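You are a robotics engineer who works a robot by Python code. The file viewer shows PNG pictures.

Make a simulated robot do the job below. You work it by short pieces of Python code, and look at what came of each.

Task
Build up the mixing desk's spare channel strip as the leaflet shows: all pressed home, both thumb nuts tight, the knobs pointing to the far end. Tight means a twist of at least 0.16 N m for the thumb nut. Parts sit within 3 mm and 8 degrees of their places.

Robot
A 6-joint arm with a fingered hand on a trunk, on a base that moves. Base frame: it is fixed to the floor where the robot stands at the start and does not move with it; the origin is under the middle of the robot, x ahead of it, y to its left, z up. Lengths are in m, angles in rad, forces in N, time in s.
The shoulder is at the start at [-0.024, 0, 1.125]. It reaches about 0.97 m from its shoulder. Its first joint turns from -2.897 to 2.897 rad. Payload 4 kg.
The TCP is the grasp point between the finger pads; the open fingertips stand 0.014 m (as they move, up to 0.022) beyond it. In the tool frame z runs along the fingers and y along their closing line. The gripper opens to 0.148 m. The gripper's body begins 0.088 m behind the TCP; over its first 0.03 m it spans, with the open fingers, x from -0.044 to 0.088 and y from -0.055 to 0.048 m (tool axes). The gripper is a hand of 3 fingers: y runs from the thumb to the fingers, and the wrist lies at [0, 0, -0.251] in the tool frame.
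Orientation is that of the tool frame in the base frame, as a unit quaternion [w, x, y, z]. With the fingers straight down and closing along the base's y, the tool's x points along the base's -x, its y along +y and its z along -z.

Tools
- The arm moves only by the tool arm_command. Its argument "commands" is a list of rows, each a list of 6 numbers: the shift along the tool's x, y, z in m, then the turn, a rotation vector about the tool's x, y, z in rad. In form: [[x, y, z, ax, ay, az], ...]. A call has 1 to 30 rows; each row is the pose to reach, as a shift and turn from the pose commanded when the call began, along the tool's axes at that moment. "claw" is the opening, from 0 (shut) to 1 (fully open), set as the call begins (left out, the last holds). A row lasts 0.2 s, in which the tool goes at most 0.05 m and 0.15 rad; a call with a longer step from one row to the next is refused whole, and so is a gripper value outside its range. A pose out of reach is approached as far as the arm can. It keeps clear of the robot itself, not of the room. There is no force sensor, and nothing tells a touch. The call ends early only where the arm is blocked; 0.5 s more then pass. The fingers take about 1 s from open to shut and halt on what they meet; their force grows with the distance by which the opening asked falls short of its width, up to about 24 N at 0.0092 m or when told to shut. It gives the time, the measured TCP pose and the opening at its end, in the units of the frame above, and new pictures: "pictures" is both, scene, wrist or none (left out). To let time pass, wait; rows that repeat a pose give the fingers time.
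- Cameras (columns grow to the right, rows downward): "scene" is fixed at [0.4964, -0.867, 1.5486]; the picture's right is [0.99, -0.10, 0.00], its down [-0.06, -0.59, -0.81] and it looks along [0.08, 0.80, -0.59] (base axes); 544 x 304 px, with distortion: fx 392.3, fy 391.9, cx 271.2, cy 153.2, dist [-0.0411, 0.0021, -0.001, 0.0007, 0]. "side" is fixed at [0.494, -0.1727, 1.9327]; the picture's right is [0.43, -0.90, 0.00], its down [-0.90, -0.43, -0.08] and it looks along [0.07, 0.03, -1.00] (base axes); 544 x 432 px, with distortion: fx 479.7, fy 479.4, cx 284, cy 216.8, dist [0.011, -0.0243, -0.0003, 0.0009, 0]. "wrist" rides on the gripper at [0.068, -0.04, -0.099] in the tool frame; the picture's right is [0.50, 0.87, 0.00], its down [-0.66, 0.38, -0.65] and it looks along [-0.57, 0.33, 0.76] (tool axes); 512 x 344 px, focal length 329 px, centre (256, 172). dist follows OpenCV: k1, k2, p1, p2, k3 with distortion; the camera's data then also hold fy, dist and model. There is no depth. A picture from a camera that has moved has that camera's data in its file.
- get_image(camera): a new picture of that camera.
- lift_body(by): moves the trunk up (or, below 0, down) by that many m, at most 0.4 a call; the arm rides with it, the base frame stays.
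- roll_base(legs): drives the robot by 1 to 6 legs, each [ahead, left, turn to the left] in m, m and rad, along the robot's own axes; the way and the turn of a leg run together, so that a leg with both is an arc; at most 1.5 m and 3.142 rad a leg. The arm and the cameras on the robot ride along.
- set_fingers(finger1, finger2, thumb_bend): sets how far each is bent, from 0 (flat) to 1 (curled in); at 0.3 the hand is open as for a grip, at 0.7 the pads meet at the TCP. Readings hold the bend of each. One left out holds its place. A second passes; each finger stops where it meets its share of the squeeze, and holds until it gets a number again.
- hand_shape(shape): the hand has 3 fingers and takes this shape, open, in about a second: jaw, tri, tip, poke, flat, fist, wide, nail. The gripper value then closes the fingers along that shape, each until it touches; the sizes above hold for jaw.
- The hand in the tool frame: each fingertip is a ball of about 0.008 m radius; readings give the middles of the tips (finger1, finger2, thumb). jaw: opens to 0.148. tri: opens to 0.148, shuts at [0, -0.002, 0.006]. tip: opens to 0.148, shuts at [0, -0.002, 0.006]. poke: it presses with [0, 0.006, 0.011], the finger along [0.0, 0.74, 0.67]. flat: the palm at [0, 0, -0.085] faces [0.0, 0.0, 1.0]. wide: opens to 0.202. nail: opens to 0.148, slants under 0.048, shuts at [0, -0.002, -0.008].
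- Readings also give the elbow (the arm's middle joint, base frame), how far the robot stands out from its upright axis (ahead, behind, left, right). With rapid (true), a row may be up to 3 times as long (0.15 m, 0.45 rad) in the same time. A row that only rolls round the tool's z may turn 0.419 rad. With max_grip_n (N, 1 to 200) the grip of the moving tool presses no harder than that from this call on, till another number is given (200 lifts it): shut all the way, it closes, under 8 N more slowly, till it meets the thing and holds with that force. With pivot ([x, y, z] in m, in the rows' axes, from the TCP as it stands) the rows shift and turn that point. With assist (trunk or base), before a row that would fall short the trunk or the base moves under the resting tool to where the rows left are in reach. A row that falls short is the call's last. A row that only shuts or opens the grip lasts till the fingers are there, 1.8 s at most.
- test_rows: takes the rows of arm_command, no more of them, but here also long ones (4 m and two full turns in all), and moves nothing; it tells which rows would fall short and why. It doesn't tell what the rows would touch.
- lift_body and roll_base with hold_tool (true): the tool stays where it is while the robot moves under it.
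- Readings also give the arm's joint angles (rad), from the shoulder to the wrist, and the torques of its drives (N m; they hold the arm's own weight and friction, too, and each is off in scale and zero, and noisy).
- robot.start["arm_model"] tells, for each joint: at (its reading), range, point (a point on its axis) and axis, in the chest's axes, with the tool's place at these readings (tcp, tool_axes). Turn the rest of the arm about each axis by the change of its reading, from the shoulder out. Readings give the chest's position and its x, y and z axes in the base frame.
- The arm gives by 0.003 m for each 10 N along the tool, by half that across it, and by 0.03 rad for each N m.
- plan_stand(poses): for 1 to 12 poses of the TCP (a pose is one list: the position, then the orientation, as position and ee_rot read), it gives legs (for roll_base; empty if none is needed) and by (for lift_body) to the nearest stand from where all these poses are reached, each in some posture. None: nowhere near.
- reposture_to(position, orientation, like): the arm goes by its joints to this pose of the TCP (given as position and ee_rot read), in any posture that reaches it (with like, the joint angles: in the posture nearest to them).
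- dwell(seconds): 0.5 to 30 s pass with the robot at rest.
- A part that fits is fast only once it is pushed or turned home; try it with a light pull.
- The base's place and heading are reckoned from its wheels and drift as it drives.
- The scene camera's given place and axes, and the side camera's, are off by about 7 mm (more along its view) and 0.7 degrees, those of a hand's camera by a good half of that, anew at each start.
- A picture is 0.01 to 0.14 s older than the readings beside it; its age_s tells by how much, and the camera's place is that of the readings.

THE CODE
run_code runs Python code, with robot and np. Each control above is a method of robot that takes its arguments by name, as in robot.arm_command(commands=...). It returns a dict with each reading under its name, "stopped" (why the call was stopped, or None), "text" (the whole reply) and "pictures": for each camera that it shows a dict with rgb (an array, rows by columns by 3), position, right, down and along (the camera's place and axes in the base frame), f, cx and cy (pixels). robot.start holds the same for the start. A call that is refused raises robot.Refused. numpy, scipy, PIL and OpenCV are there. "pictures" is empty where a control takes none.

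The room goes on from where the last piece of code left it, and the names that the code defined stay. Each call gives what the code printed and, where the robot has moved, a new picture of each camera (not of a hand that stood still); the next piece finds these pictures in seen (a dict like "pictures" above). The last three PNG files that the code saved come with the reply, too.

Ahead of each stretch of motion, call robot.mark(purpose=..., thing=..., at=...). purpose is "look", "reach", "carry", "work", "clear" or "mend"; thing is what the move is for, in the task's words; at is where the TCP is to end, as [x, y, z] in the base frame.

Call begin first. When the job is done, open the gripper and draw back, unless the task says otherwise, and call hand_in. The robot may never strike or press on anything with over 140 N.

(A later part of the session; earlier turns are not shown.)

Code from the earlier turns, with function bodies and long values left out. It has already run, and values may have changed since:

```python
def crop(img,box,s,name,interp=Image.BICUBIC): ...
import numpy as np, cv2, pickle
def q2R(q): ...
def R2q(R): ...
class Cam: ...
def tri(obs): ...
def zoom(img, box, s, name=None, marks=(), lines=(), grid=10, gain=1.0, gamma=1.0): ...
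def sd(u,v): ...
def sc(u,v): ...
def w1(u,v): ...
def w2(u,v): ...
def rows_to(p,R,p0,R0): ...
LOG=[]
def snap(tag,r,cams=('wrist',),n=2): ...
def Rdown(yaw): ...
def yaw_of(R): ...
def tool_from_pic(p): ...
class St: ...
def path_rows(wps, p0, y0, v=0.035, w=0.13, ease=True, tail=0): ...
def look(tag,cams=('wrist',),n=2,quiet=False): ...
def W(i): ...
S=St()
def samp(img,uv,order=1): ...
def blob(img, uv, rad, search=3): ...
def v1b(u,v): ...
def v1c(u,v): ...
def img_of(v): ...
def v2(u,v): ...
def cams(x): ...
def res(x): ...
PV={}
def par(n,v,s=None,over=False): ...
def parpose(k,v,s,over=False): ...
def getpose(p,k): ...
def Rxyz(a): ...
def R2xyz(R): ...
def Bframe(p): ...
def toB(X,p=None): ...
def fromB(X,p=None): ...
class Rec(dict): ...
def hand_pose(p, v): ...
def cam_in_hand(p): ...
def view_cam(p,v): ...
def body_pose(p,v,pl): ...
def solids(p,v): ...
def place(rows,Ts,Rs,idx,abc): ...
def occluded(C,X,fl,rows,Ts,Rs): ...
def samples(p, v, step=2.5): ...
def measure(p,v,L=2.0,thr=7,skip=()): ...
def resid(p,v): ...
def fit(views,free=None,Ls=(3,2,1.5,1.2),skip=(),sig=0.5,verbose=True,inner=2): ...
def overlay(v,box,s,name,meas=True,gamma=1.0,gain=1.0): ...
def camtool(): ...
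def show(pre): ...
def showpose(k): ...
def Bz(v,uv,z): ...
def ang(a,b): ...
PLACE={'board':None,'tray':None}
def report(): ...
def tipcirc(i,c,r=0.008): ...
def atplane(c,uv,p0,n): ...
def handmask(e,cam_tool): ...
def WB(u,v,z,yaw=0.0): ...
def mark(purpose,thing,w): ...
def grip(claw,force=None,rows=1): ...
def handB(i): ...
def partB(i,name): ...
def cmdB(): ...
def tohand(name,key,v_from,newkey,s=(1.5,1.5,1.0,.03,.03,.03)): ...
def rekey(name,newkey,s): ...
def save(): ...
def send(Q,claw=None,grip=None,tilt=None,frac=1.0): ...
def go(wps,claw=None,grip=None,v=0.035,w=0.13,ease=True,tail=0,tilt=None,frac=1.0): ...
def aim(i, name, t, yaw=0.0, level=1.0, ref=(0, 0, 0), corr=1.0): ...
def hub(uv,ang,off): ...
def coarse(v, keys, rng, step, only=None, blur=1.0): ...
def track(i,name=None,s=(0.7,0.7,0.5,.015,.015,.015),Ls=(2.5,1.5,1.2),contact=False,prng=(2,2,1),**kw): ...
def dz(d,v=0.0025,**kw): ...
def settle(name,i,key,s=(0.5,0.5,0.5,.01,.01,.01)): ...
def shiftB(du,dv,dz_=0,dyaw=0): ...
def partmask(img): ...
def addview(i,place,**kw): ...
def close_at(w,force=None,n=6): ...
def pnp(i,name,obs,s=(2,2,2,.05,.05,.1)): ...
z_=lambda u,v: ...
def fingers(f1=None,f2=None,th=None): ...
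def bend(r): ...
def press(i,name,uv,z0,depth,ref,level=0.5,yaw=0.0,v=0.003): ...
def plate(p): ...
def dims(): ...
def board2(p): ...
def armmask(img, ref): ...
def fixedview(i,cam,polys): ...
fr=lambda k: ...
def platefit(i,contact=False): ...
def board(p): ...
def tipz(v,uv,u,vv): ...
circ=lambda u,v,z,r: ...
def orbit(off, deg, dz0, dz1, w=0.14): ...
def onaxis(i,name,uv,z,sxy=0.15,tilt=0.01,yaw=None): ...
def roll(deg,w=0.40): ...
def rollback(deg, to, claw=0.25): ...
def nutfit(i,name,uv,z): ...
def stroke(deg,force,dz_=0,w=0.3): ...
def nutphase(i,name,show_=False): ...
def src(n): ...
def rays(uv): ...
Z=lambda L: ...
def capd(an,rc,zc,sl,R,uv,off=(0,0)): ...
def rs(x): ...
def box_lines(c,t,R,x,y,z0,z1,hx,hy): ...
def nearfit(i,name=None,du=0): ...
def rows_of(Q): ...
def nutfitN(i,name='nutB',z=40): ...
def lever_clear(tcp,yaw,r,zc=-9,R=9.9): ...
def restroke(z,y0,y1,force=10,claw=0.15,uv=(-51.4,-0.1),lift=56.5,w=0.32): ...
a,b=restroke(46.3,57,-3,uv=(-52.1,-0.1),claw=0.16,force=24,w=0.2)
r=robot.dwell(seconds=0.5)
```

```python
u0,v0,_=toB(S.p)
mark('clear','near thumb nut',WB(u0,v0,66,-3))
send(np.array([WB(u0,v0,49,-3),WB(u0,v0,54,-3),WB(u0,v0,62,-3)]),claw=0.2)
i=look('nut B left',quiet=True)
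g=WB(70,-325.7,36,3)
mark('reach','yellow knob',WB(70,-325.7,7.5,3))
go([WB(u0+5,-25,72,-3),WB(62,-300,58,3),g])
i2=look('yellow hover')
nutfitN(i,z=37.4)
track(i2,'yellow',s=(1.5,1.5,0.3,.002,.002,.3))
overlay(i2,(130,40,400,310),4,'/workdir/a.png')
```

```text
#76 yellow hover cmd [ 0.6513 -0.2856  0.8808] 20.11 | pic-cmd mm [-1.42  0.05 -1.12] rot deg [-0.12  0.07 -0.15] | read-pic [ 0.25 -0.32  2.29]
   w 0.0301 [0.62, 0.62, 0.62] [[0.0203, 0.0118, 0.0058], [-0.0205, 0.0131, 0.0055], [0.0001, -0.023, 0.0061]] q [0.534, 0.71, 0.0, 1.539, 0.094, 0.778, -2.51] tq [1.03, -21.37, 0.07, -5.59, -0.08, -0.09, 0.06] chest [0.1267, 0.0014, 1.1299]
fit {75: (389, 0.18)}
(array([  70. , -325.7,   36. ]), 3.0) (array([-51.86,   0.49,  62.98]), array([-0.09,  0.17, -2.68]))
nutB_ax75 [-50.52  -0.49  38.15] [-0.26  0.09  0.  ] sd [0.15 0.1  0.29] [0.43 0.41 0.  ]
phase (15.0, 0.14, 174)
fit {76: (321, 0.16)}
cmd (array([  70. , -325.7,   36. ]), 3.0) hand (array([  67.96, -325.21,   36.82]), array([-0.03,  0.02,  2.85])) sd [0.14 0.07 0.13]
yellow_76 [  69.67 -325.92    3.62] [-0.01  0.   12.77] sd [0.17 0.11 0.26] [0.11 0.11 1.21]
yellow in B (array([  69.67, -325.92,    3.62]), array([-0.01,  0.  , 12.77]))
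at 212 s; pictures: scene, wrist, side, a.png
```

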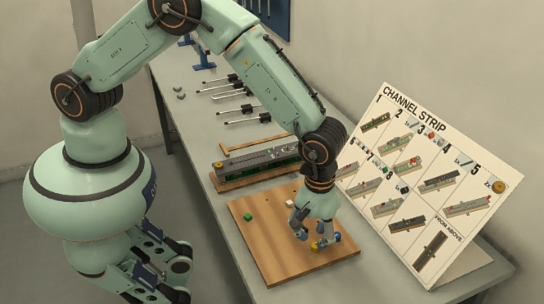

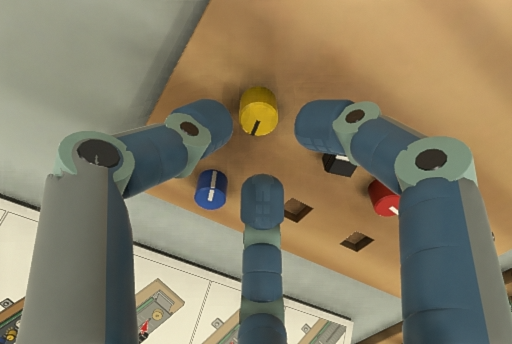

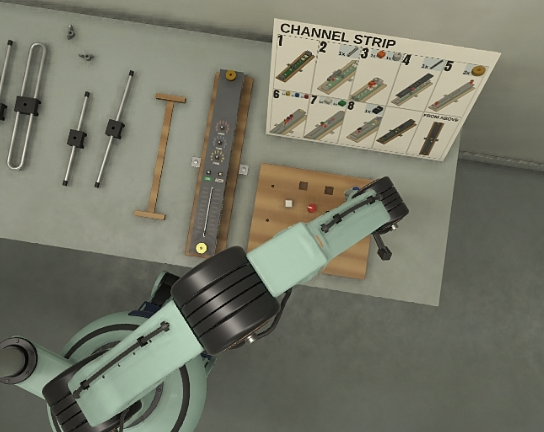

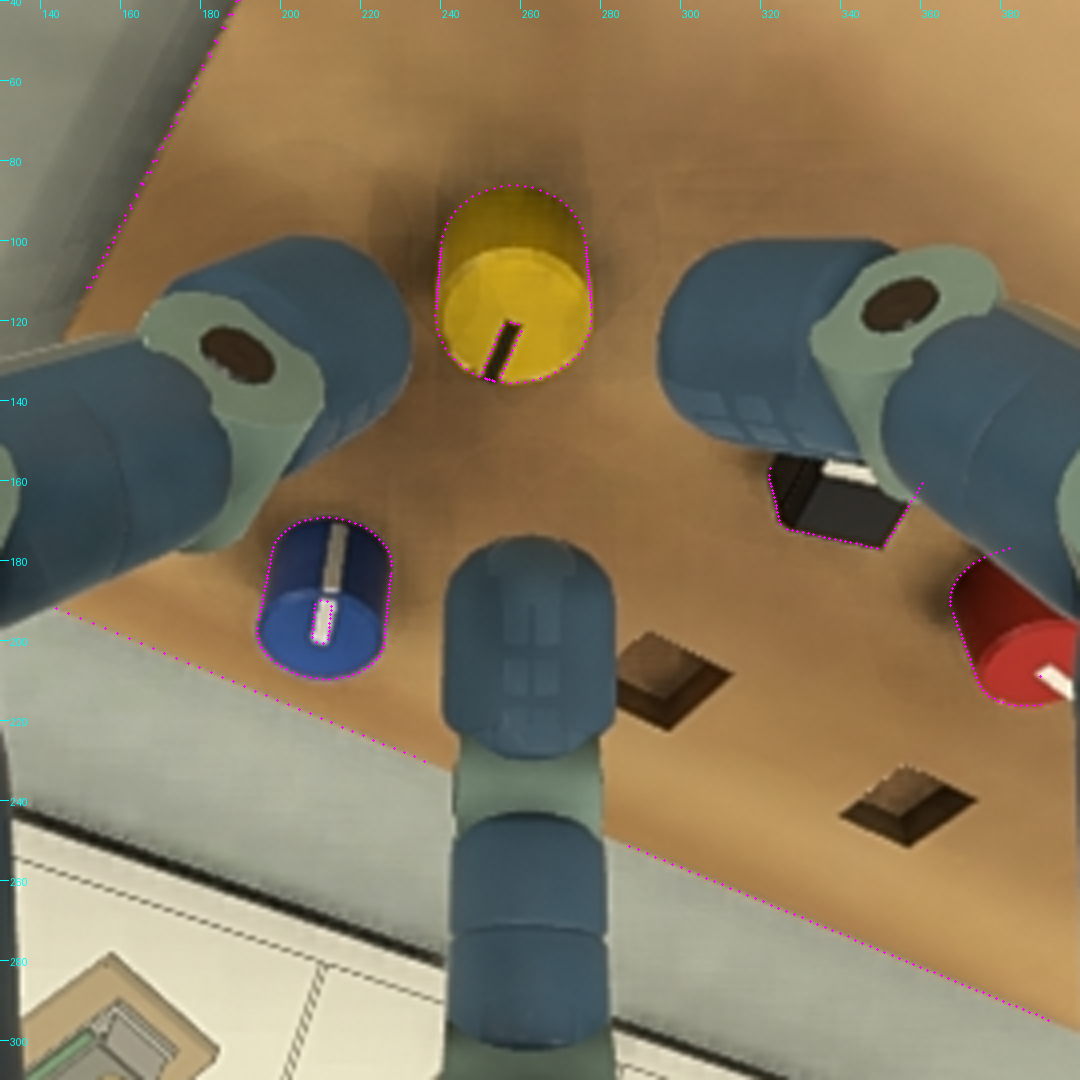

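```python
g=WB(70.3,-326.4,6.6,3)
mark('reach','yellow knob',g)
go([g],v=0.01)
i=look('at yellow')
track(i,'yellow',s=(.3,.3,0.2,.002,.002,.03))
overlay(i,(200,90,330,210),6,'/workdir/a.png')
```

```text
#77 at yellow cmd [ 0.6518 -0.2862  0.8514] 20.11 | pic-cmd mm [-1.79  0.82  1.05] rot deg [-0.1   0.02 -0.1 ] | read-pic [ 1.13 -0.32 -0.28]
   w 0.0301 [0.62, 0.62, 0.62] [[0.0203, 0.0118, 0.0058], [-0.0205, 0.0131, 0.0055], [0.0001, -0.023, 0.0061]] q [0.529, 0.764, 0.0, 1.536, 0.098, 0.73, -2.512] tq [1.1, -21.68, 0.07, -5.72, 0.02, -0.1, 0.04] chest [0.1268, 0.0014, 1.1299]
fit {77: (351, 0.16)}
cmd (array([  70.3, -326.4,    6.6]), 3.0) hand (array([  68.97, -325.1 ,    7.17]), array([-0.14, -0.11,  2.85])) sd [0.11 0.05 0.09]
yellow_77 [  69.47 -326.01    3.55] [-0.02 -0.01 13.08] sd [0.13 0.08 0.16] [0.11 0.11 0.78]
yellow in B (array([  69.47, -326.01,    3.55]), array([-0.02, -0.01, 13.08]))
at 213 s; pictures: scene, wrist, side, a.png
```

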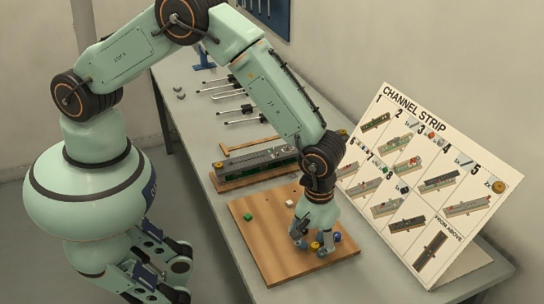

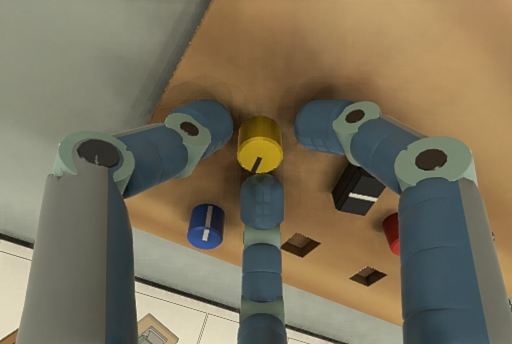

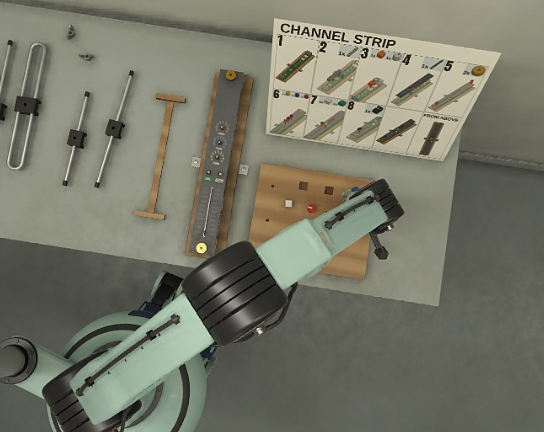

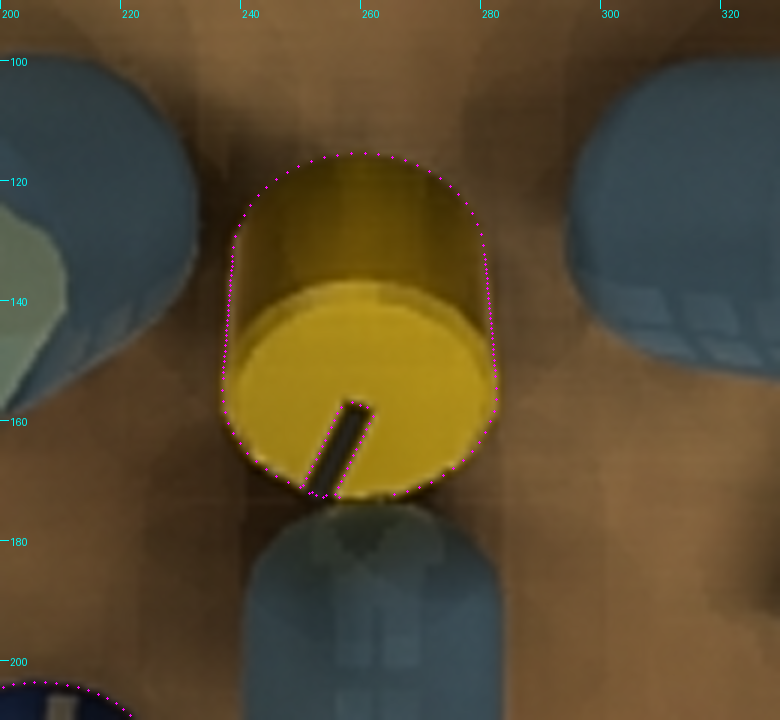

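```python
close_at(shiftB(0.2,-0.8,0.3),7,n=8)
print(S.r['width'],S.r['bend'])
mark('carry','yellow knob',WB(PV['po0'],0,48,-10))
go([shiftB(0,0,18)],v=0.009,ease=False,claw=0.0,grip=20)
i=look('yellow lifted')
tohand('yellow',PLACE['yellow'],77,'yellowH')
track(i,'yellow',s=(2,2,1,.03,.03,.1),prng=(3,3,2))
overlay(i,(215,100,310,195),8,'/workdir/a.png')
```

```text
0.016 [0.66, 0.67, 0.65]
#78 yellow lifted cmd [ 0.6522 -0.2869  0.8697] 20.11 | pic-cmd mm [-0.23  0.78  0.99] rot deg [-0.2   0.08 -0.18] | read-pic [ 0.45 -0.47 -0.92]
   w 0.0157 [0.67, 0.68, 0.66] [[0.0128, 0.0066, 0.0047], [-0.0106, 0.0056, 0.006], [0.0001, -0.0134, 0.0047]] q [0.532, 0.733, 0.0, 1.531, 0.094, 0.763, -2.51] tq [1.55, -20.9, 0.26, -5.91, 0.0, 0.08, 0.02] chest [0.1268, 0.0014, 1.1299]
fit {78: (260, 0.19)}
cmd (array([  70.5, -327.2,   24.9]), 3.0) hand (array([  69.44, -326.53,   25.48]), array([-0.23, -0.05,  2.78])) sd [0.14 0.07 0.18]
yellow_78 [ 1.04  0.93 -2.28] [ 0.08 -0.29 12.76] sd [0.43 0.24 0.45] [0.93 1.15 1.2 ]
yellow in B (array([  70.44, -325.56,   23.19]), array([-0.13, -0.33, 15.55]))
at 217 s; pictures: scene, wrist, side, a.png
```

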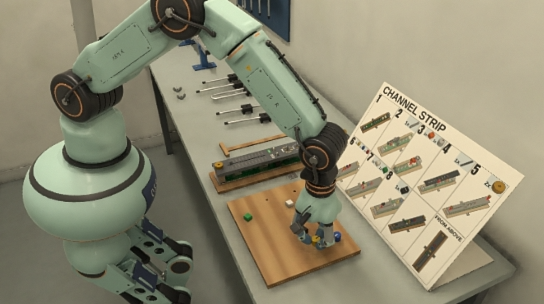

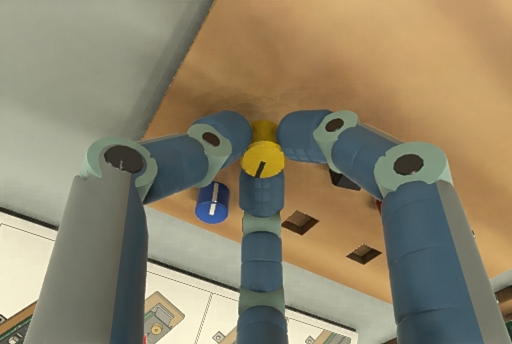

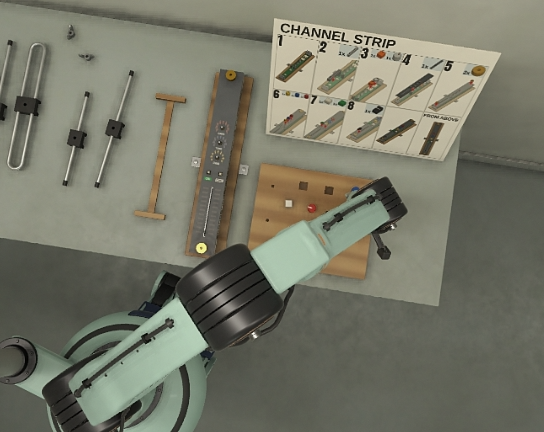

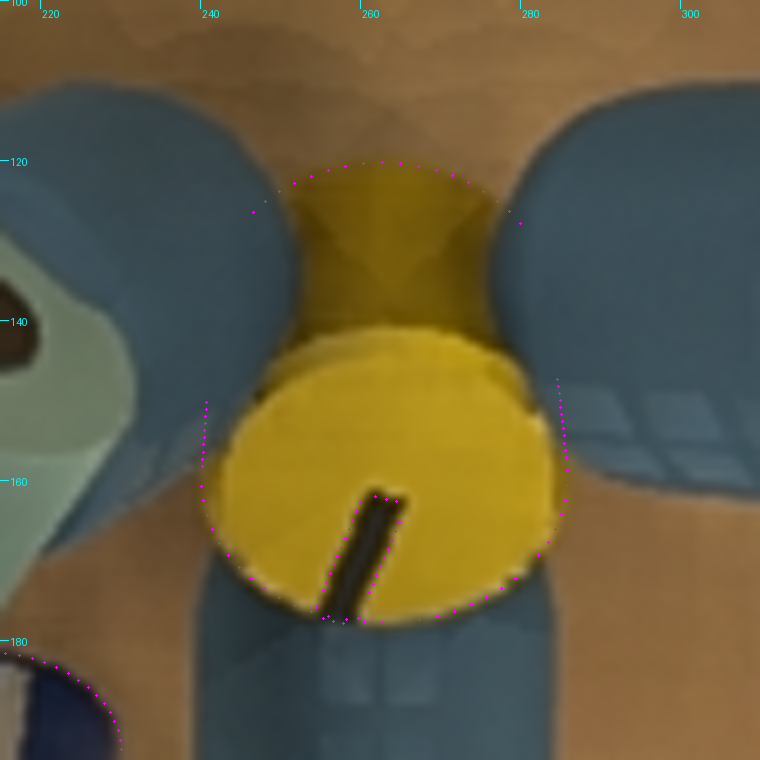

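```python
g,T=aim(78,'yellow',(PV['po0'],0,62),yaw=0,level=0,corr=0)
gb=toB(g[:3]); print(gb,np.degrees(g[3]-PV['B.t']))
yb=np.degrees(g[3]-PV['B.t'])
go([WB(75,-305,50,2),WB(gb[0]-8,-35,76,yb+1),g])
i=look('yellow hover shaft')
track(i,'yellow',s=(.4,.4,.4,.01,.01,.02),prng=(.5,.5,.5))
overlay(i,(130,20,400,290),4,'/workdir/a.png',gamma=0.7)
```

```text
[151.6264  -0.6708  64.2801] -12.548972503313301
#79 yellow hover shaft cmd [0.6336 0.049  0.9091] 4.56 | pic-cmd mm [-1.44  0.52  1.8 ] rot deg [ 0.09  0.15 -0.03] | read-pic [-0.    1.54 -1.41]
   w 0.0157 [0.67, 0.68, 0.66] [[0.0128, 0.0066, 0.0047], [-0.0106, 0.0056, 0.006], [0.0001, -0.0134, 0.0047]] q [-0.099, 0.464, 0.0, 1.901, -0.017, 0.646, -1.531] tq [0.23, -18.12, -0.14, -4.92, 0.09, -0.06, 0.01] chest [0.1267, 0.0014, 1.1299]
fit {79: (650, 0.24)}
cmd (array([151.63,  -0.67,  64.28]), -12.55) hand (array([150.86,   0.29,  65.01]), array([  0.14,   0.16, -12.5 ])) sd [0.03 0.05 0.09]
yellow_79 [ 0.82  0.9  -2.02] [-0.07 -0.21 12.71] sd [0.19 0.13 0.25] [0.48 0.51 0.78]
yellow in B (array([151.84,   0.99,  62.99]), array([ 0.02, -0.03,  0.21]))
at 219 s; pictures: scene, wrist, side, a.png
```

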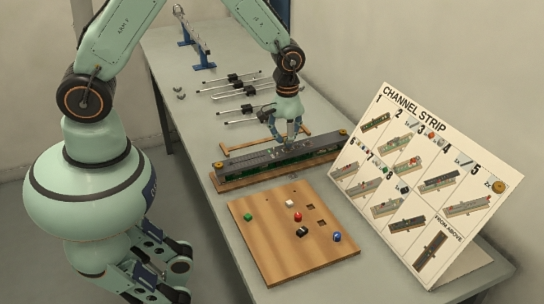

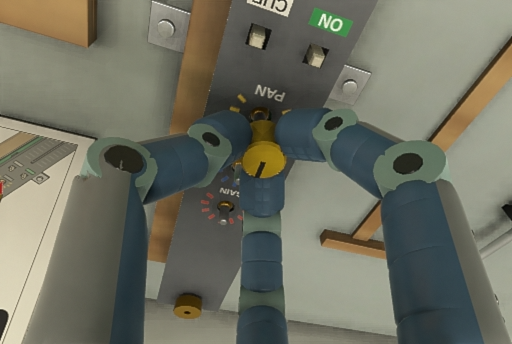

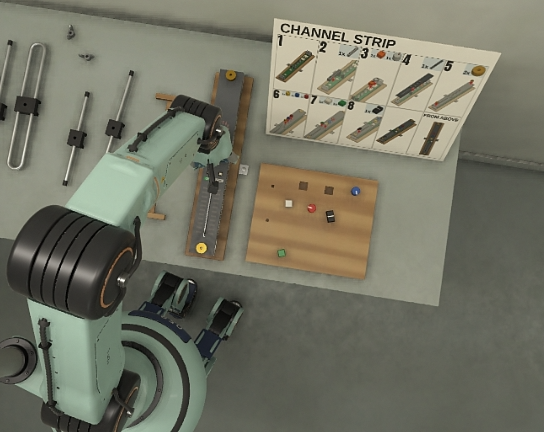

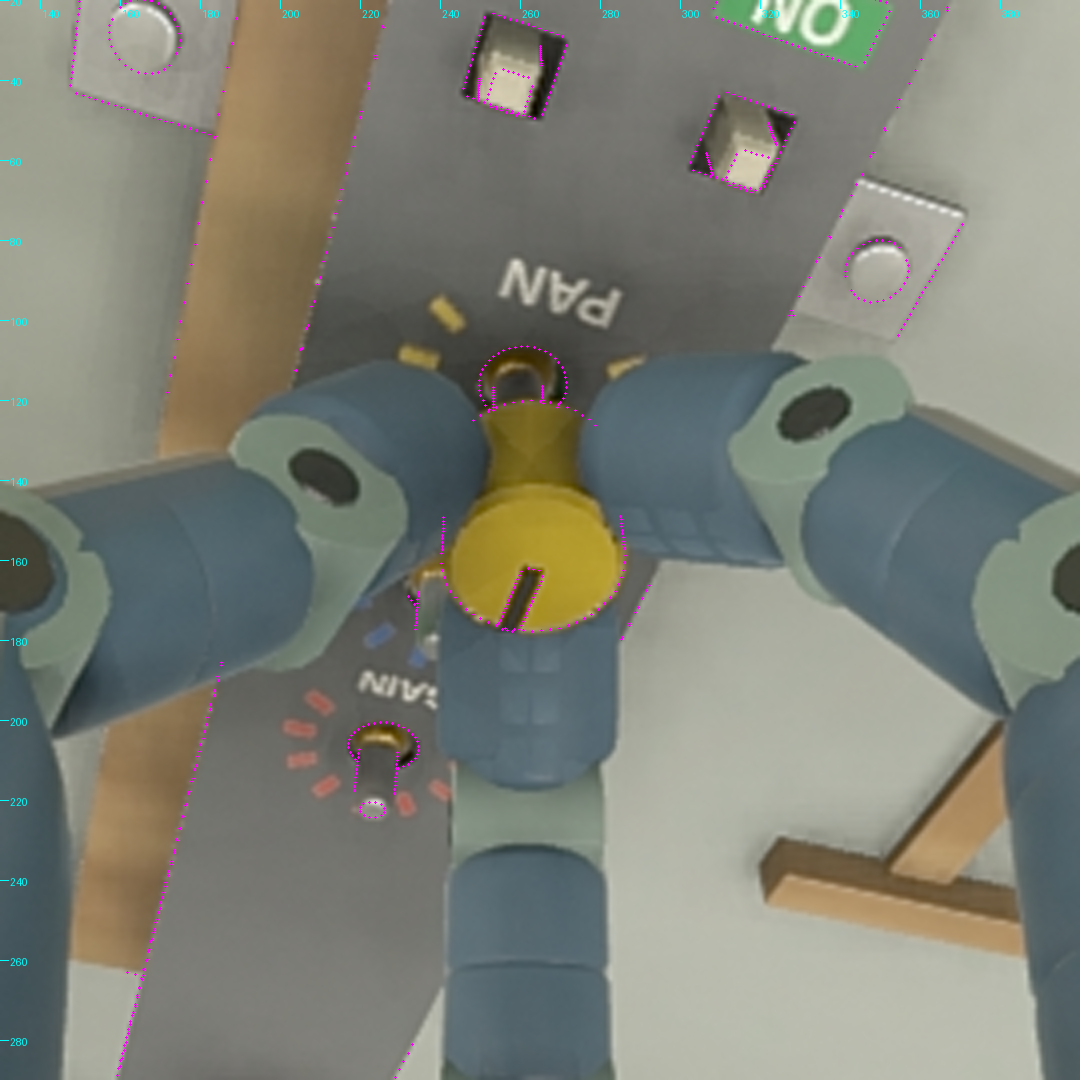

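```python
go([shiftB(0.85,-1.05,-2.5,-0.2),shiftB(0.85,-1.05,-5.2,-0.2)],v=0.003,ease=False)
i=look('yellow low')
track(i,'yellow',s=(.3,.3,.3,.01,.01,.02),prng=(.25,.25,.5))
overlay(i,(215,90,310,195),8,'/workdir/a.png',gamma=0.7)
```

```text
#80 yellow low cmd [0.6348 0.0483 0.9039] 4.36 | pic-cmd mm [-1.64  1.   -0.13] rot deg [0.16 0.13 0.17] | read-pic [1.07 0.52 1.12]
   w 0.0157 [0.67, 0.68, 0.66] [[0.0128, 0.0066, 0.0047], [-0.0106, 0.0056, 0.006], [0.0001, -0.0134, 0.0047]] q [-0.096, 0.476, 0.0, 1.899, -0.014, 0.635, -1.538] tq [0.27, -18.31, 0.06, -5.24, -0.01, -0.06, -0.02] chest [0.1268, 0.0015, 1.1299]
fit {80: (636, 0.24)}
cmd (array([152.48,  -1.72,  59.08]), -12.75) hand (array([150.93,  -0.66,  59.82]), array([  0.12,   0.03, -12.46])) sd [0.03 0.05 0.1 ]
yellow_80 [ 0.75  0.83 -1.84] [-0.16 -0.16 12.72] sd [0.16 0.11 0.2 ] [0.49 0.51 0.77]
yellow in B (array([151.85,  -0.01,  57.98]), array([-0.07, -0.09,  0.27]))
at 220 s; pictures: scene, wrist, side, a.png
```

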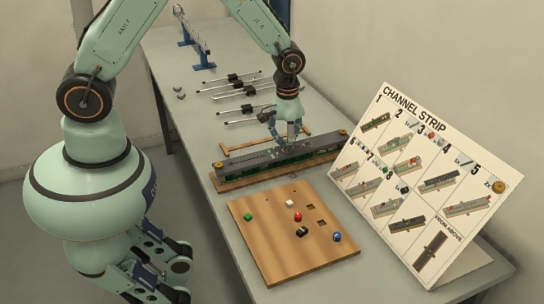

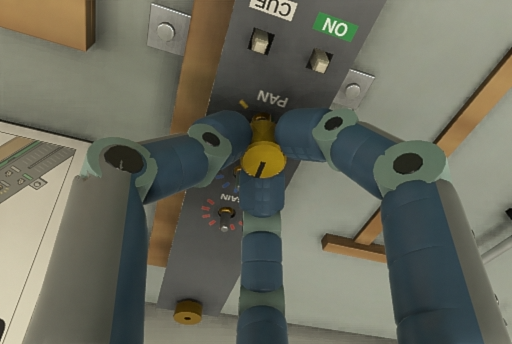

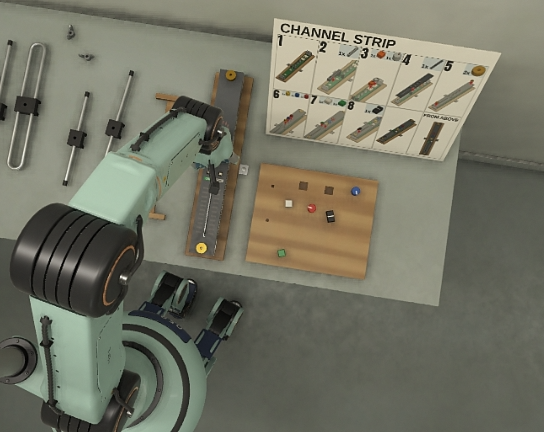

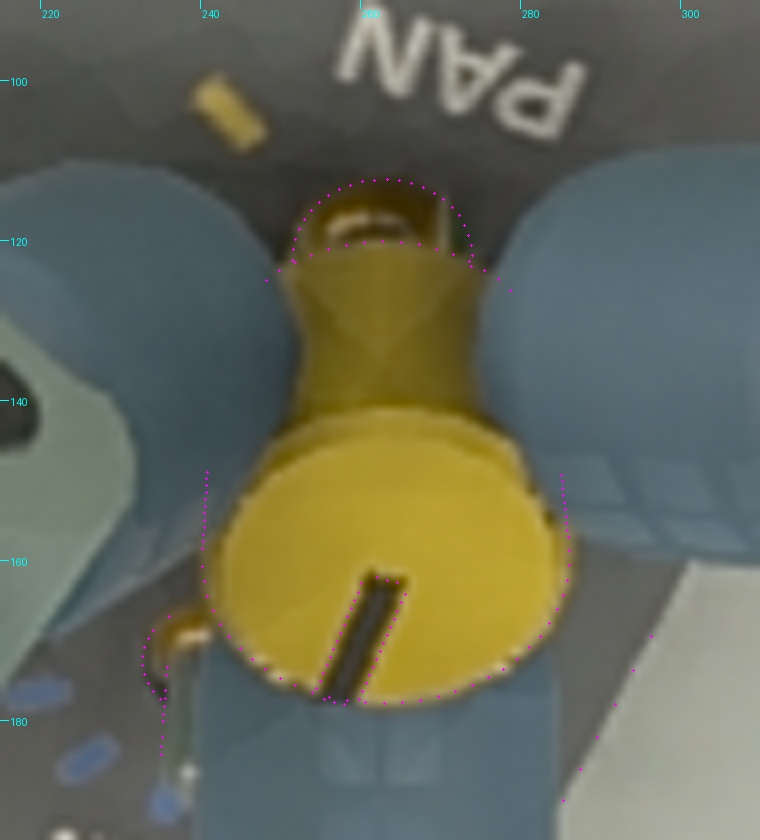

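```python
mark('work','yellow knob',shiftB(0.8,0,-17))
go([shiftB(0.8,0,-1.0),shiftB(0.8,0,-11)],v=0.0025,ease=False)
i=look('yellow in')
track(i,'yellow',s=(.7,.7,1,.02,.02,.03),prng=(1,1,2),contact=True)
overlay(i,(215,90,310,195),8,'/workdir/a.png',gamma=0.7)
```

```text
#81 yellow in cmd [0.6355 0.0485 0.8929] 4.36 | pic-cmd mm [ 0.12 -0.09 -0.12] rot deg [0.11 0.26 0.11] | read-pic [ 0.05  0.08 -0.19]
   w 0.0159 [0.67, 0.68, 0.66] [[0.0128, 0.0066, 0.0047], [-0.0116, 0.0074, 0.0048], [0.0001, -0.0134, 0.0047]] q [-0.096, 0.503, 0.0, 1.895, -0.014, 0.616, -1.539] tq [0.43, -18.41, 0.1, -5.69, -0.08, -0.69, 0.03] chest [0.1265, 0.0015, 1.1299]
fit {81: (651, 0.24)}
cmd (array([153.28,  -1.72,  48.08]), -12.75) hand (array([151.9 ,  -1.13,  47.97]), array([  0.17,   0.11, -12.45])) sd [0.02 0.04 0.08]
yellow_81 [ 0.15  1.08 -0.95] [-0.61 -0.15 12.35] sd [0.28 0.18 0.34] [0.72 0.76 0.93]
yellow in B (array([152.28,  -0.1 ,  47.02]), array([-0.45,  0.1 , -0.1 ]))
at 221 s; pictures: scene, wrist, side, a.png
```

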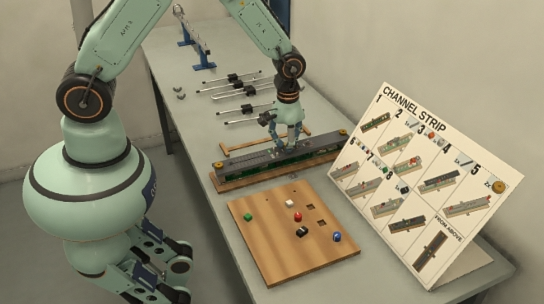

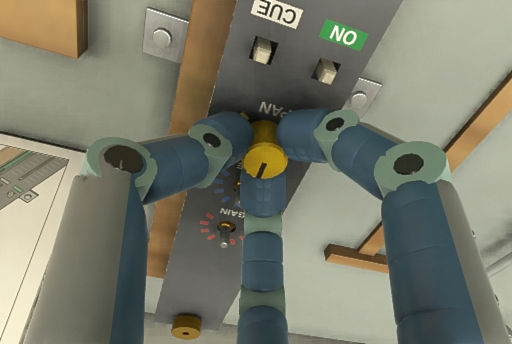

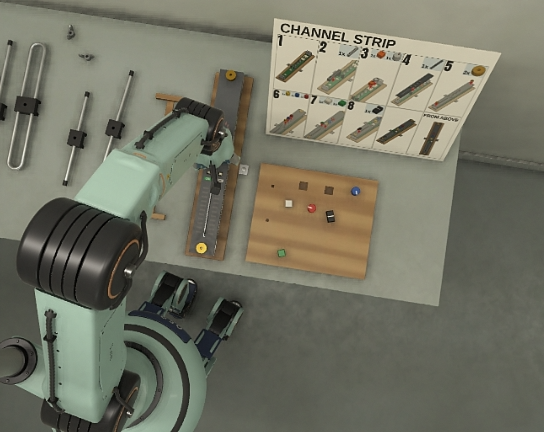

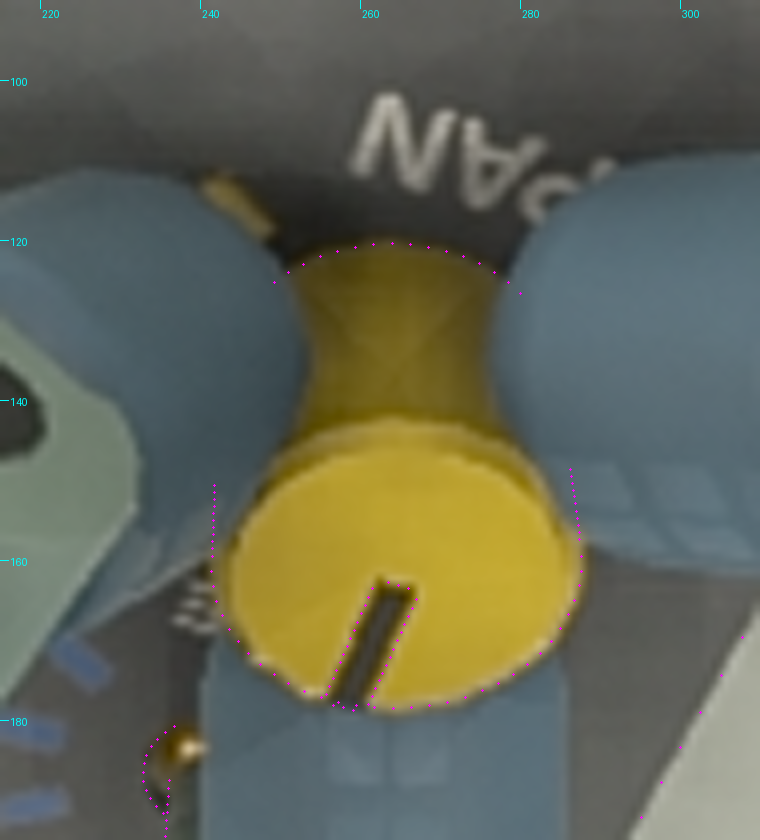

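```python
def knobfit(i,name,uv,z,yaw=0.001,sxy=0.2):
    addview(i,PLACE,cmdw=0,sp=1.2); k=onaxis(i,name,uv,z,sxy,0.01,yaw=yaw)
    coarse(i,['V%d.%d'%(i,j) for j in range(3)],(2,2,3),(.3,.3,.4),only=('board','plate')); coarse(i,[k+'.2'],(3,),(.2,),only=name)
    fit([i],free=lambda n:n.startswith(('V%d.'%i,k)),Ls=(2,1.5,1.2)); print(cmdB(),handB(i)); showpose(k)
knobfit(81,'yellow',(PV['po0'],0),46.5)
go([shiftB(0.3,0.3,-7.5)],v=0.002,ease=False)
i=look('yellow pressed')
knobfit(i,'yellow',(PV['po0'],0),45)
overlay(i,(215,90,310,195),8,'/workdir/a.png',gamma=0.7)
```

```text
fit {81: (651, 0.24)}
(array([153.28,  -1.72,  48.08]), -12.75) (array([151.91,  -1.11,  47.93]), array([  0.16,   0.1 , -12.45]))
yellow_ax81 [152.69   0.04  46.5 ] [-0.15  0.26 -0.13] sd [0.17 0.09 0.23] [0.5  0.48 1.  ]
#82 yellow pressed cmd [0.6357 0.0489 0.8854] 4.36 | pic-cmd mm [-0.32  0.32  6.26] rot deg [0.1  0.01 0.2 ] | read-pic [ 0.19  0.49 -0.07]
   w 0.0168 [0.67, 0.68, 0.66] [[0.0131, 0.0076, 0.0043], [-0.0116, 0.0074, 0.0048], [0.0001, -0.0134, 0.0047]] q [-0.098, 0.508, 0.0, 1.895, -0.016, 0.607, -1.534] tq [-1.17, -11.53, -0.04, -3.6, 0.19, -1.09, 0.02] chest [0.1262, -0.0005, 1.1292]
fit {82: (656, 0.25)}
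(array([153.58,  -1.42,  40.58]), -12.75) (array([151.89,  -0.65,  45.56]), array([  0.08,  -0.04, -12.51]))
yellow_ax82 [152.67   0.1   45.14] [0.02 0.25 0.09] sd [0.17 0.09 0.23] [0.5  0.5  1.02]
at 222 s; pictures: scene, wrist, side, a.png
```

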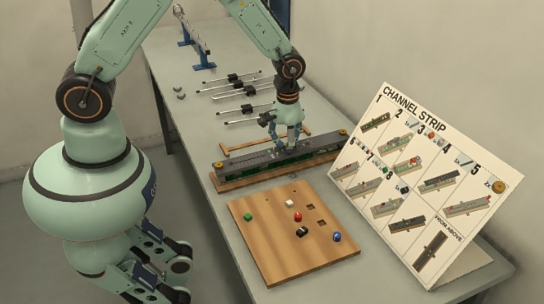

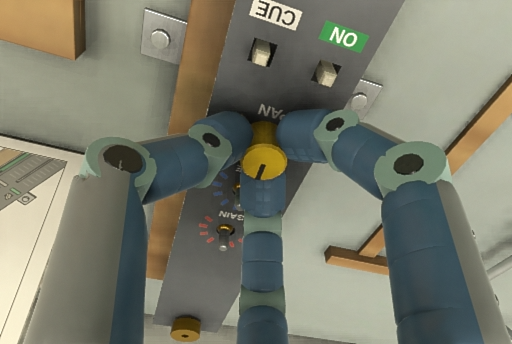

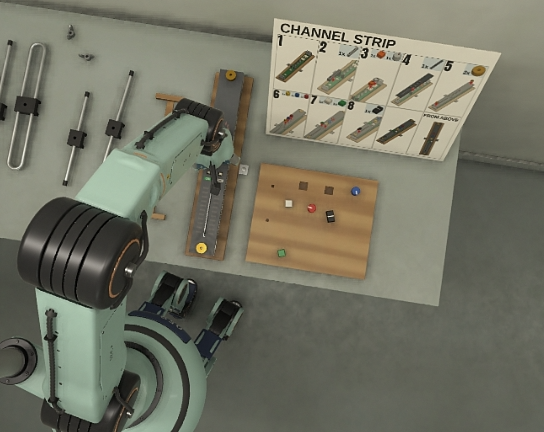

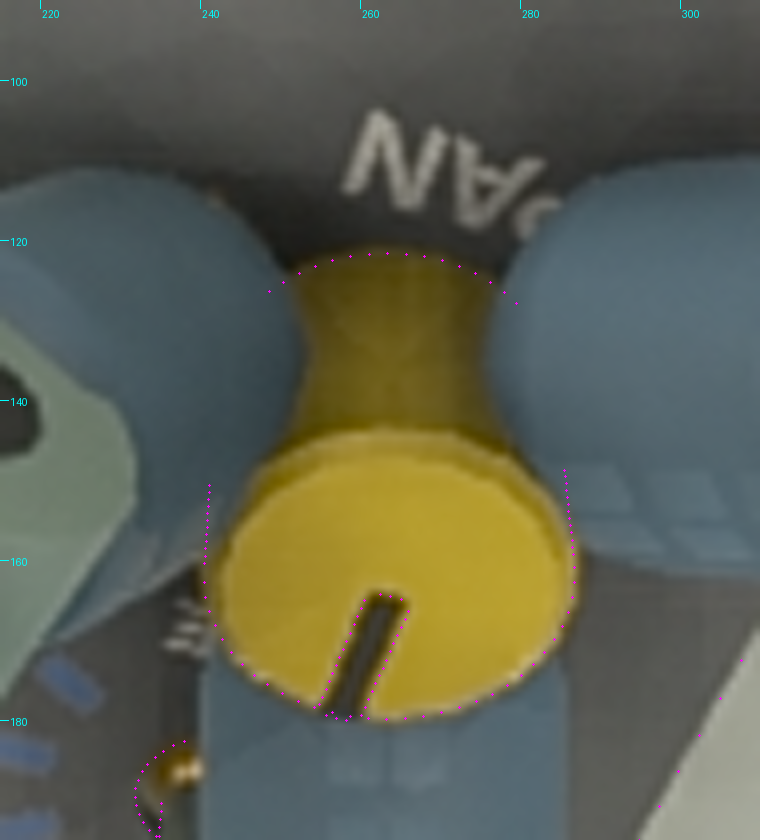

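```python
dz(8.2,v=0.003)
i=look('yellow pulled')
knobfit(i,'yellow',(PV['po0'],0),45.5)
```

```text
#83 yellow pulled cmd [0.6357 0.0489 0.8936] 4.36 | pic-cmd mm [-2.    1.26 -1.54] rot deg [0.17 0.15 0.13] | read-pic [ 0.97 -2.05  0.24]
   w 0.0167 [0.67, 0.68, 0.66] [[0.0133, 0.0077, 0.0034], [-0.0116, 0.0074, 0.0048], [0.0001, -0.0134, 0.0047]] q [-0.096, 0.503, 0.0, 1.899, -0.014, 0.611, -1.538] tq [0.02, -19.41, 0.19, -5.23, 0.07, -0.12, -0.02] chest [0.1278, 0.0002, 1.1281]
fit {83: (663, 0.24)}
(array([153.58,  -1.42,  48.78]), -12.75) (array([151.62,  -0.73,  46.42]), array([  0.17,   0.06, -12.49]))
yellow_ax83 [152.68   0.1   45.14] [-0.03  0.18  0.14] sd [0.17 0.09 0.23] [0.5  0.5  1.01]
at 223 s; pictures: scene, wrist, side
```

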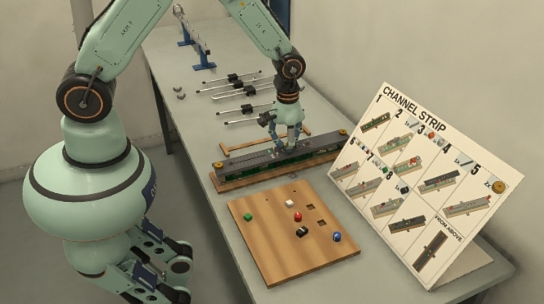

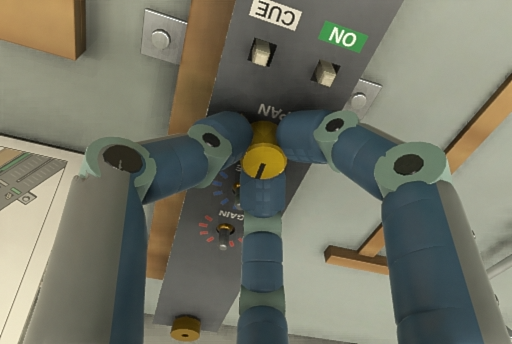

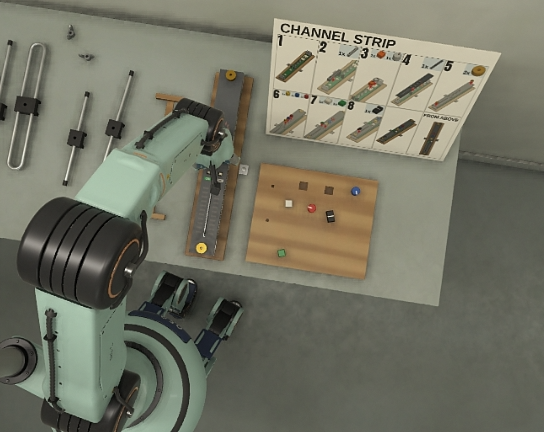

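```python
def leave(thing,claw=0.125,up=(2,6,13),tilt=None):
    mark('clear',thing,shiftB(0,0,up[-1]))
    send(np.array([shiftB(0,0,0)]+[shiftB(0,0,z) for z in up]),claw=claw)
leave('yellow knob')
i=look('yellow left',quiet=True)
print(getpose(PV,PLACE['blue'][0])); 
bu,bv=getpose(PV,PLACE['blue'][0])[:2]
g=WB(bu,bv,36,-171)
mark('reach','blue knob',WB(bu,bv,7.5,-171))
go([WB(152,-8,78,-20),WB(bu+2,bv+25,62,-160),g],claw=0.2,w=0.145)
i2=look('blue hover')
knobfit(i,'yellow',(PV['po0'],0),45.1)
track(i2,'blue',s=(1.5,1.5,0.3,.002,.002,.3))
overlay(i2,(130,40,400,310),4,'/workdir/a.png')
```

```text
[ 130.8481 -319.2536    2.9676    0.        0.       -2.715 ]
#85 blue hover cmd [ 0.7075 -0.2616  0.8808] -153.89 | pic-cmd mm [-0.39  0.41 -0.56] rot deg [0.14 0.03 0.04] | read-pic [ 1.47 -0.35  0.04]
   w 0.0288 [0.62, 0.62, 0.63] [[0.02, 0.012, 0.0056], [-0.0195, 0.0105, 0.0057], [0.0002, -0.0224, 0.0059]] q [0.45, 0.798, 0.0, 1.347, 0.077, 0.881, 0.623] tq [1.16, -23.43, -0.02, -5.75, -0.06, -0.03, 0.01] chest [0.1278, 0.0, 1.1282]
fit {84: (601, 0.25)}
(array([ 130.85, -319.25,   36.  ]), -171.0) (array([152.07,  -0.95,  61.06]), array([  0.18,  -0.02, -12.46]))
yellow_ax84 [152.66   0.    45.2 ] [-0.22  0.68  0.77] sd [0.17 0.11 0.28] [0.41 0.45 1.34]
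fit {85: (251, 0.15)}
cmd (array([ 130.85, -319.25,   36.  ]), -171.0) hand (array([ 133.09, -316.41,   35.83]), array([   0.46,    0.08, -170.83])) sd [0.13 0.12 0.13]
blue_85 [ 131.16 -319.26    2.75] [  -0.    -0.  -160.1] sd [0.16 0.15 0.25] [0.11 0.11 1.  ]
blue in B (array([ 131.16, -319.26,    2.75]), array([  -0. ,   -0. , -160.1]))
at 229 s; pictures: scene, wrist, side, a.png
```

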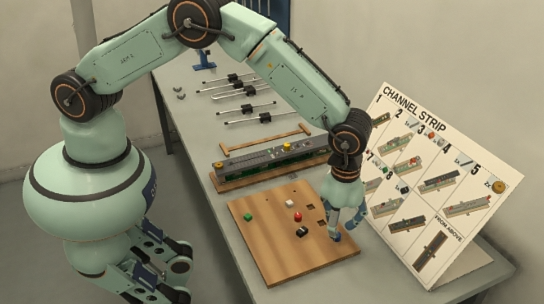

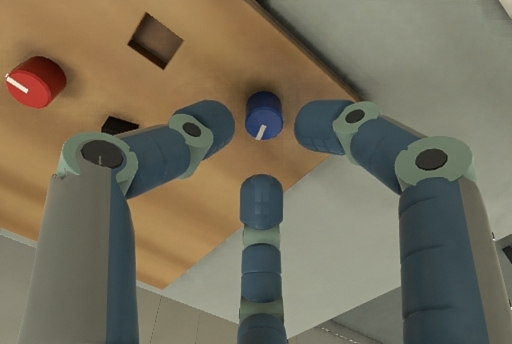

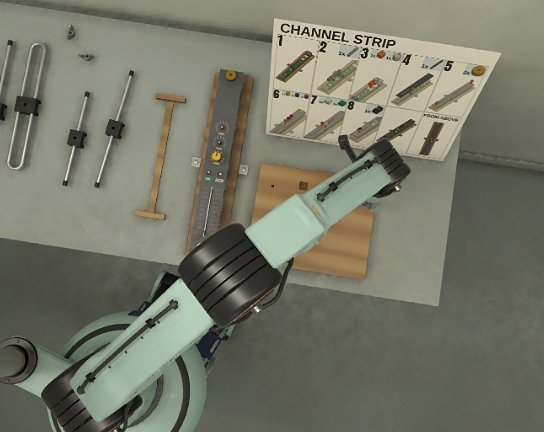

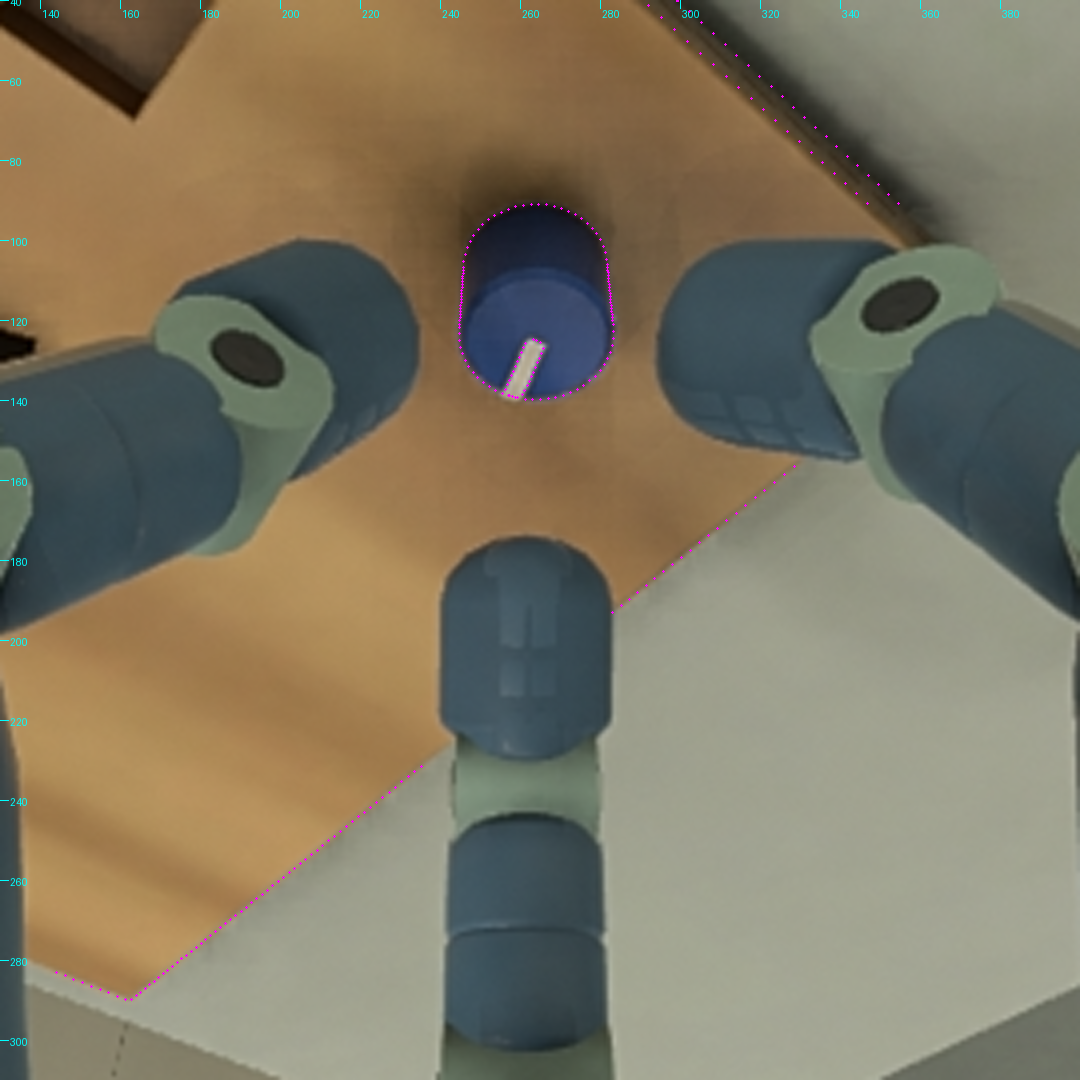

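```python
g=shiftB(-1.9,-2.6,-29.2,-1.5)
mark('reach','blue knob',g)
go([shiftB(-1.9,-2.6,-12,-1.5),g],v=0.01)
i=look('at blue')
track(i,'blue',s=(.4,.4,0.2,.002,.002,.03))
overlay(i,(200,90,330,210),6,'/workdir/a.png')
```

```text
#86 at blue cmd [ 0.7065 -0.2646  0.8516] -155.39 | pic-cmd mm [-0.6   0.22 -1.24] rot deg [ 0.17 -0.03  0.  ] | read-pic [ 0.82 -0.71  0.51]
   w 0.0288 [0.62, 0.62, 0.63] [[0.02, 0.012, 0.0056], [-0.0195, 0.0105, 0.0057], [0.0002, -0.0224, 0.0059]] q [0.454, 0.848, 0.0, 1.344, 0.08, 0.834, 0.641] tq [1.36, -23.76, 0.0, -5.49, 0.07, -0.09, -0.01] chest [0.1277, 0.0001, 1.1282]
fit {86: (218, 0.13)}
cmd (array([ 128.95, -321.85,    6.8 ]), -172.5) hand (array([ 130.74, -319.3 ,    6.18]), array([   0.39,    0.05, -172.46])) sd [0.06 0.09 0.09]
blue_86 [ 131.23 -319.27    2.76] [   0.04    0.01 -159.57] sd [0.12 0.13 0.17] [0.11 0.11 0.98]
blue in B (array([ 131.23, -319.27,    2.76]), array([   0.04,    0.01, -159.57]))
at 230 s; pictures: scene, wrist, side, a.png
```

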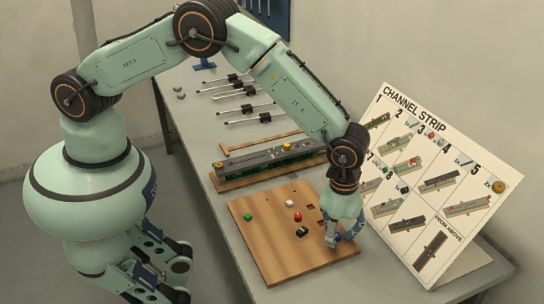

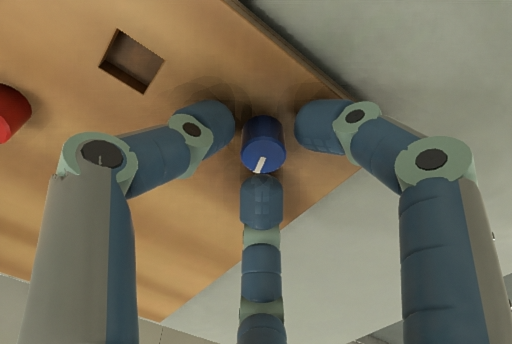

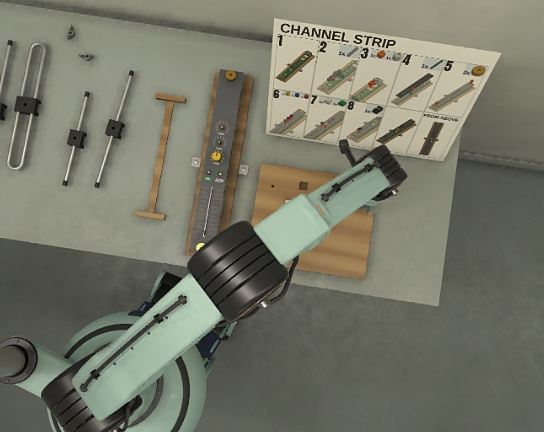

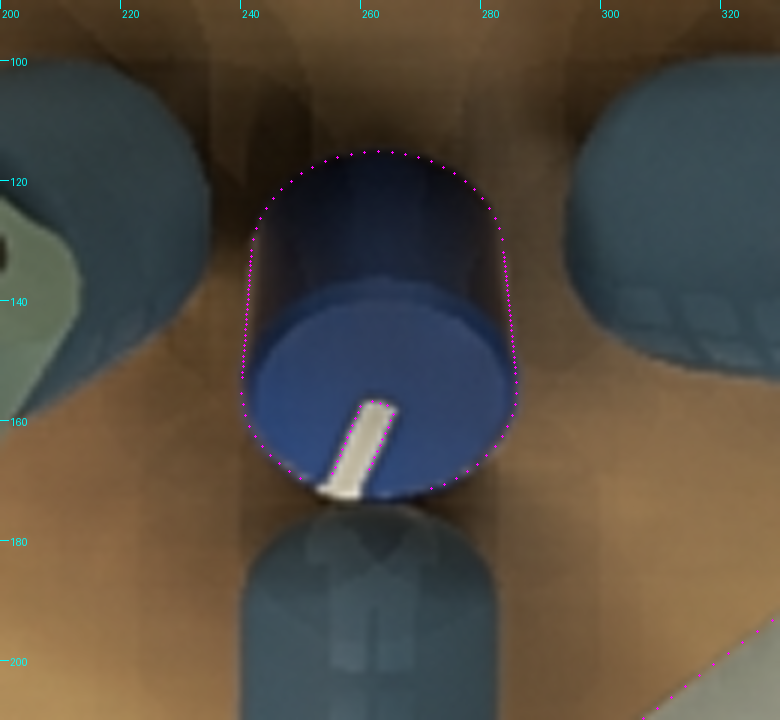

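```python
close_at(shiftB(0.6,0.2,1.3),7,n=8)
print(S.r['width'],S.r['bend'])
assert 0.012<S.r['width']<0.02
U2=PV['po0']+PV['pod']
mark('carry','blue knob',WB(U2,0,48,-14))
u0,v0,z0=toB(S.p)
g=WB(U2-0.3,-1.5,65,-14.5)
Q1=path_rows([WB(u0,v0,z0+16,-172.5)],S.p,S.yaw,v=0.008,ease=False)
Q2=path_rows([WB(u0+2,v0+25,58,-158),WB(U2-4,-22,80,-24),g],Q1[-1][:3],Q1[-1][3],w=0.14)
send(np.vstack([Q1,Q2]),claw=0.0,grip=20)
i=look('blue hover shaft')
parpose('blueH',[0.9,0.9,-3.3,0,0,np.radians(15)],(2,2,1,.03,.03,.1),True); PLACE['blue']=('blueH','hand')
track(i,'blue',s=(2,2,0.7,.02,.02,.1),prng=(2,2,1))
overlay(i,(190,70,340,220),6,'/workdir/a.png',gamma=0.7)
```

```text
0.015 [0.65, 0.67, 0.67]
#87 blue hover shaft cmd [0.6672 0.0585 0.9098] 2.61 | pic-cmd mm [-0.95  1.06 -0.3 ] rot deg [-0.13  0.24 -0.35] | read-pic [ 1.94 -0.36 -0.23]
   w 0.0149 [0.66, 0.67, 0.67] [[0.0135, 0.0081, 0.0055], [-0.0118, 0.0072, 0.0047], [0.0, -0.0121, 0.0046]] q [-0.115, 0.532, 0.0, 1.765, -0.024, 0.716, -1.477] tq [-0.12, -19.45, 0.27, -5.26, 0.1, -0.07, 0.03] chest [0.1277, 0.0002, 1.1282]
fit {87: (440, 0.22)}
cmd (array([186.5,  -1.5,  65. ]), -14.5) hand (array([186.71,  -0.36,  64.57]), array([  0.22,   0.19, -14.67])) sd [0.04 0.04 0.12]
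blue_87 [ 0.09  2.96 -3.11] [ 0.7  -0.51  9.85] sd [0.35 0.23 0.45] [0.84 0.89 1.1 ]
blue in B (array([187.53,   2.5 ,  61.46]), array([ 0.77, -0.48, -4.82]))
at 237 s; pictures: scene, wrist, side, a.png
```

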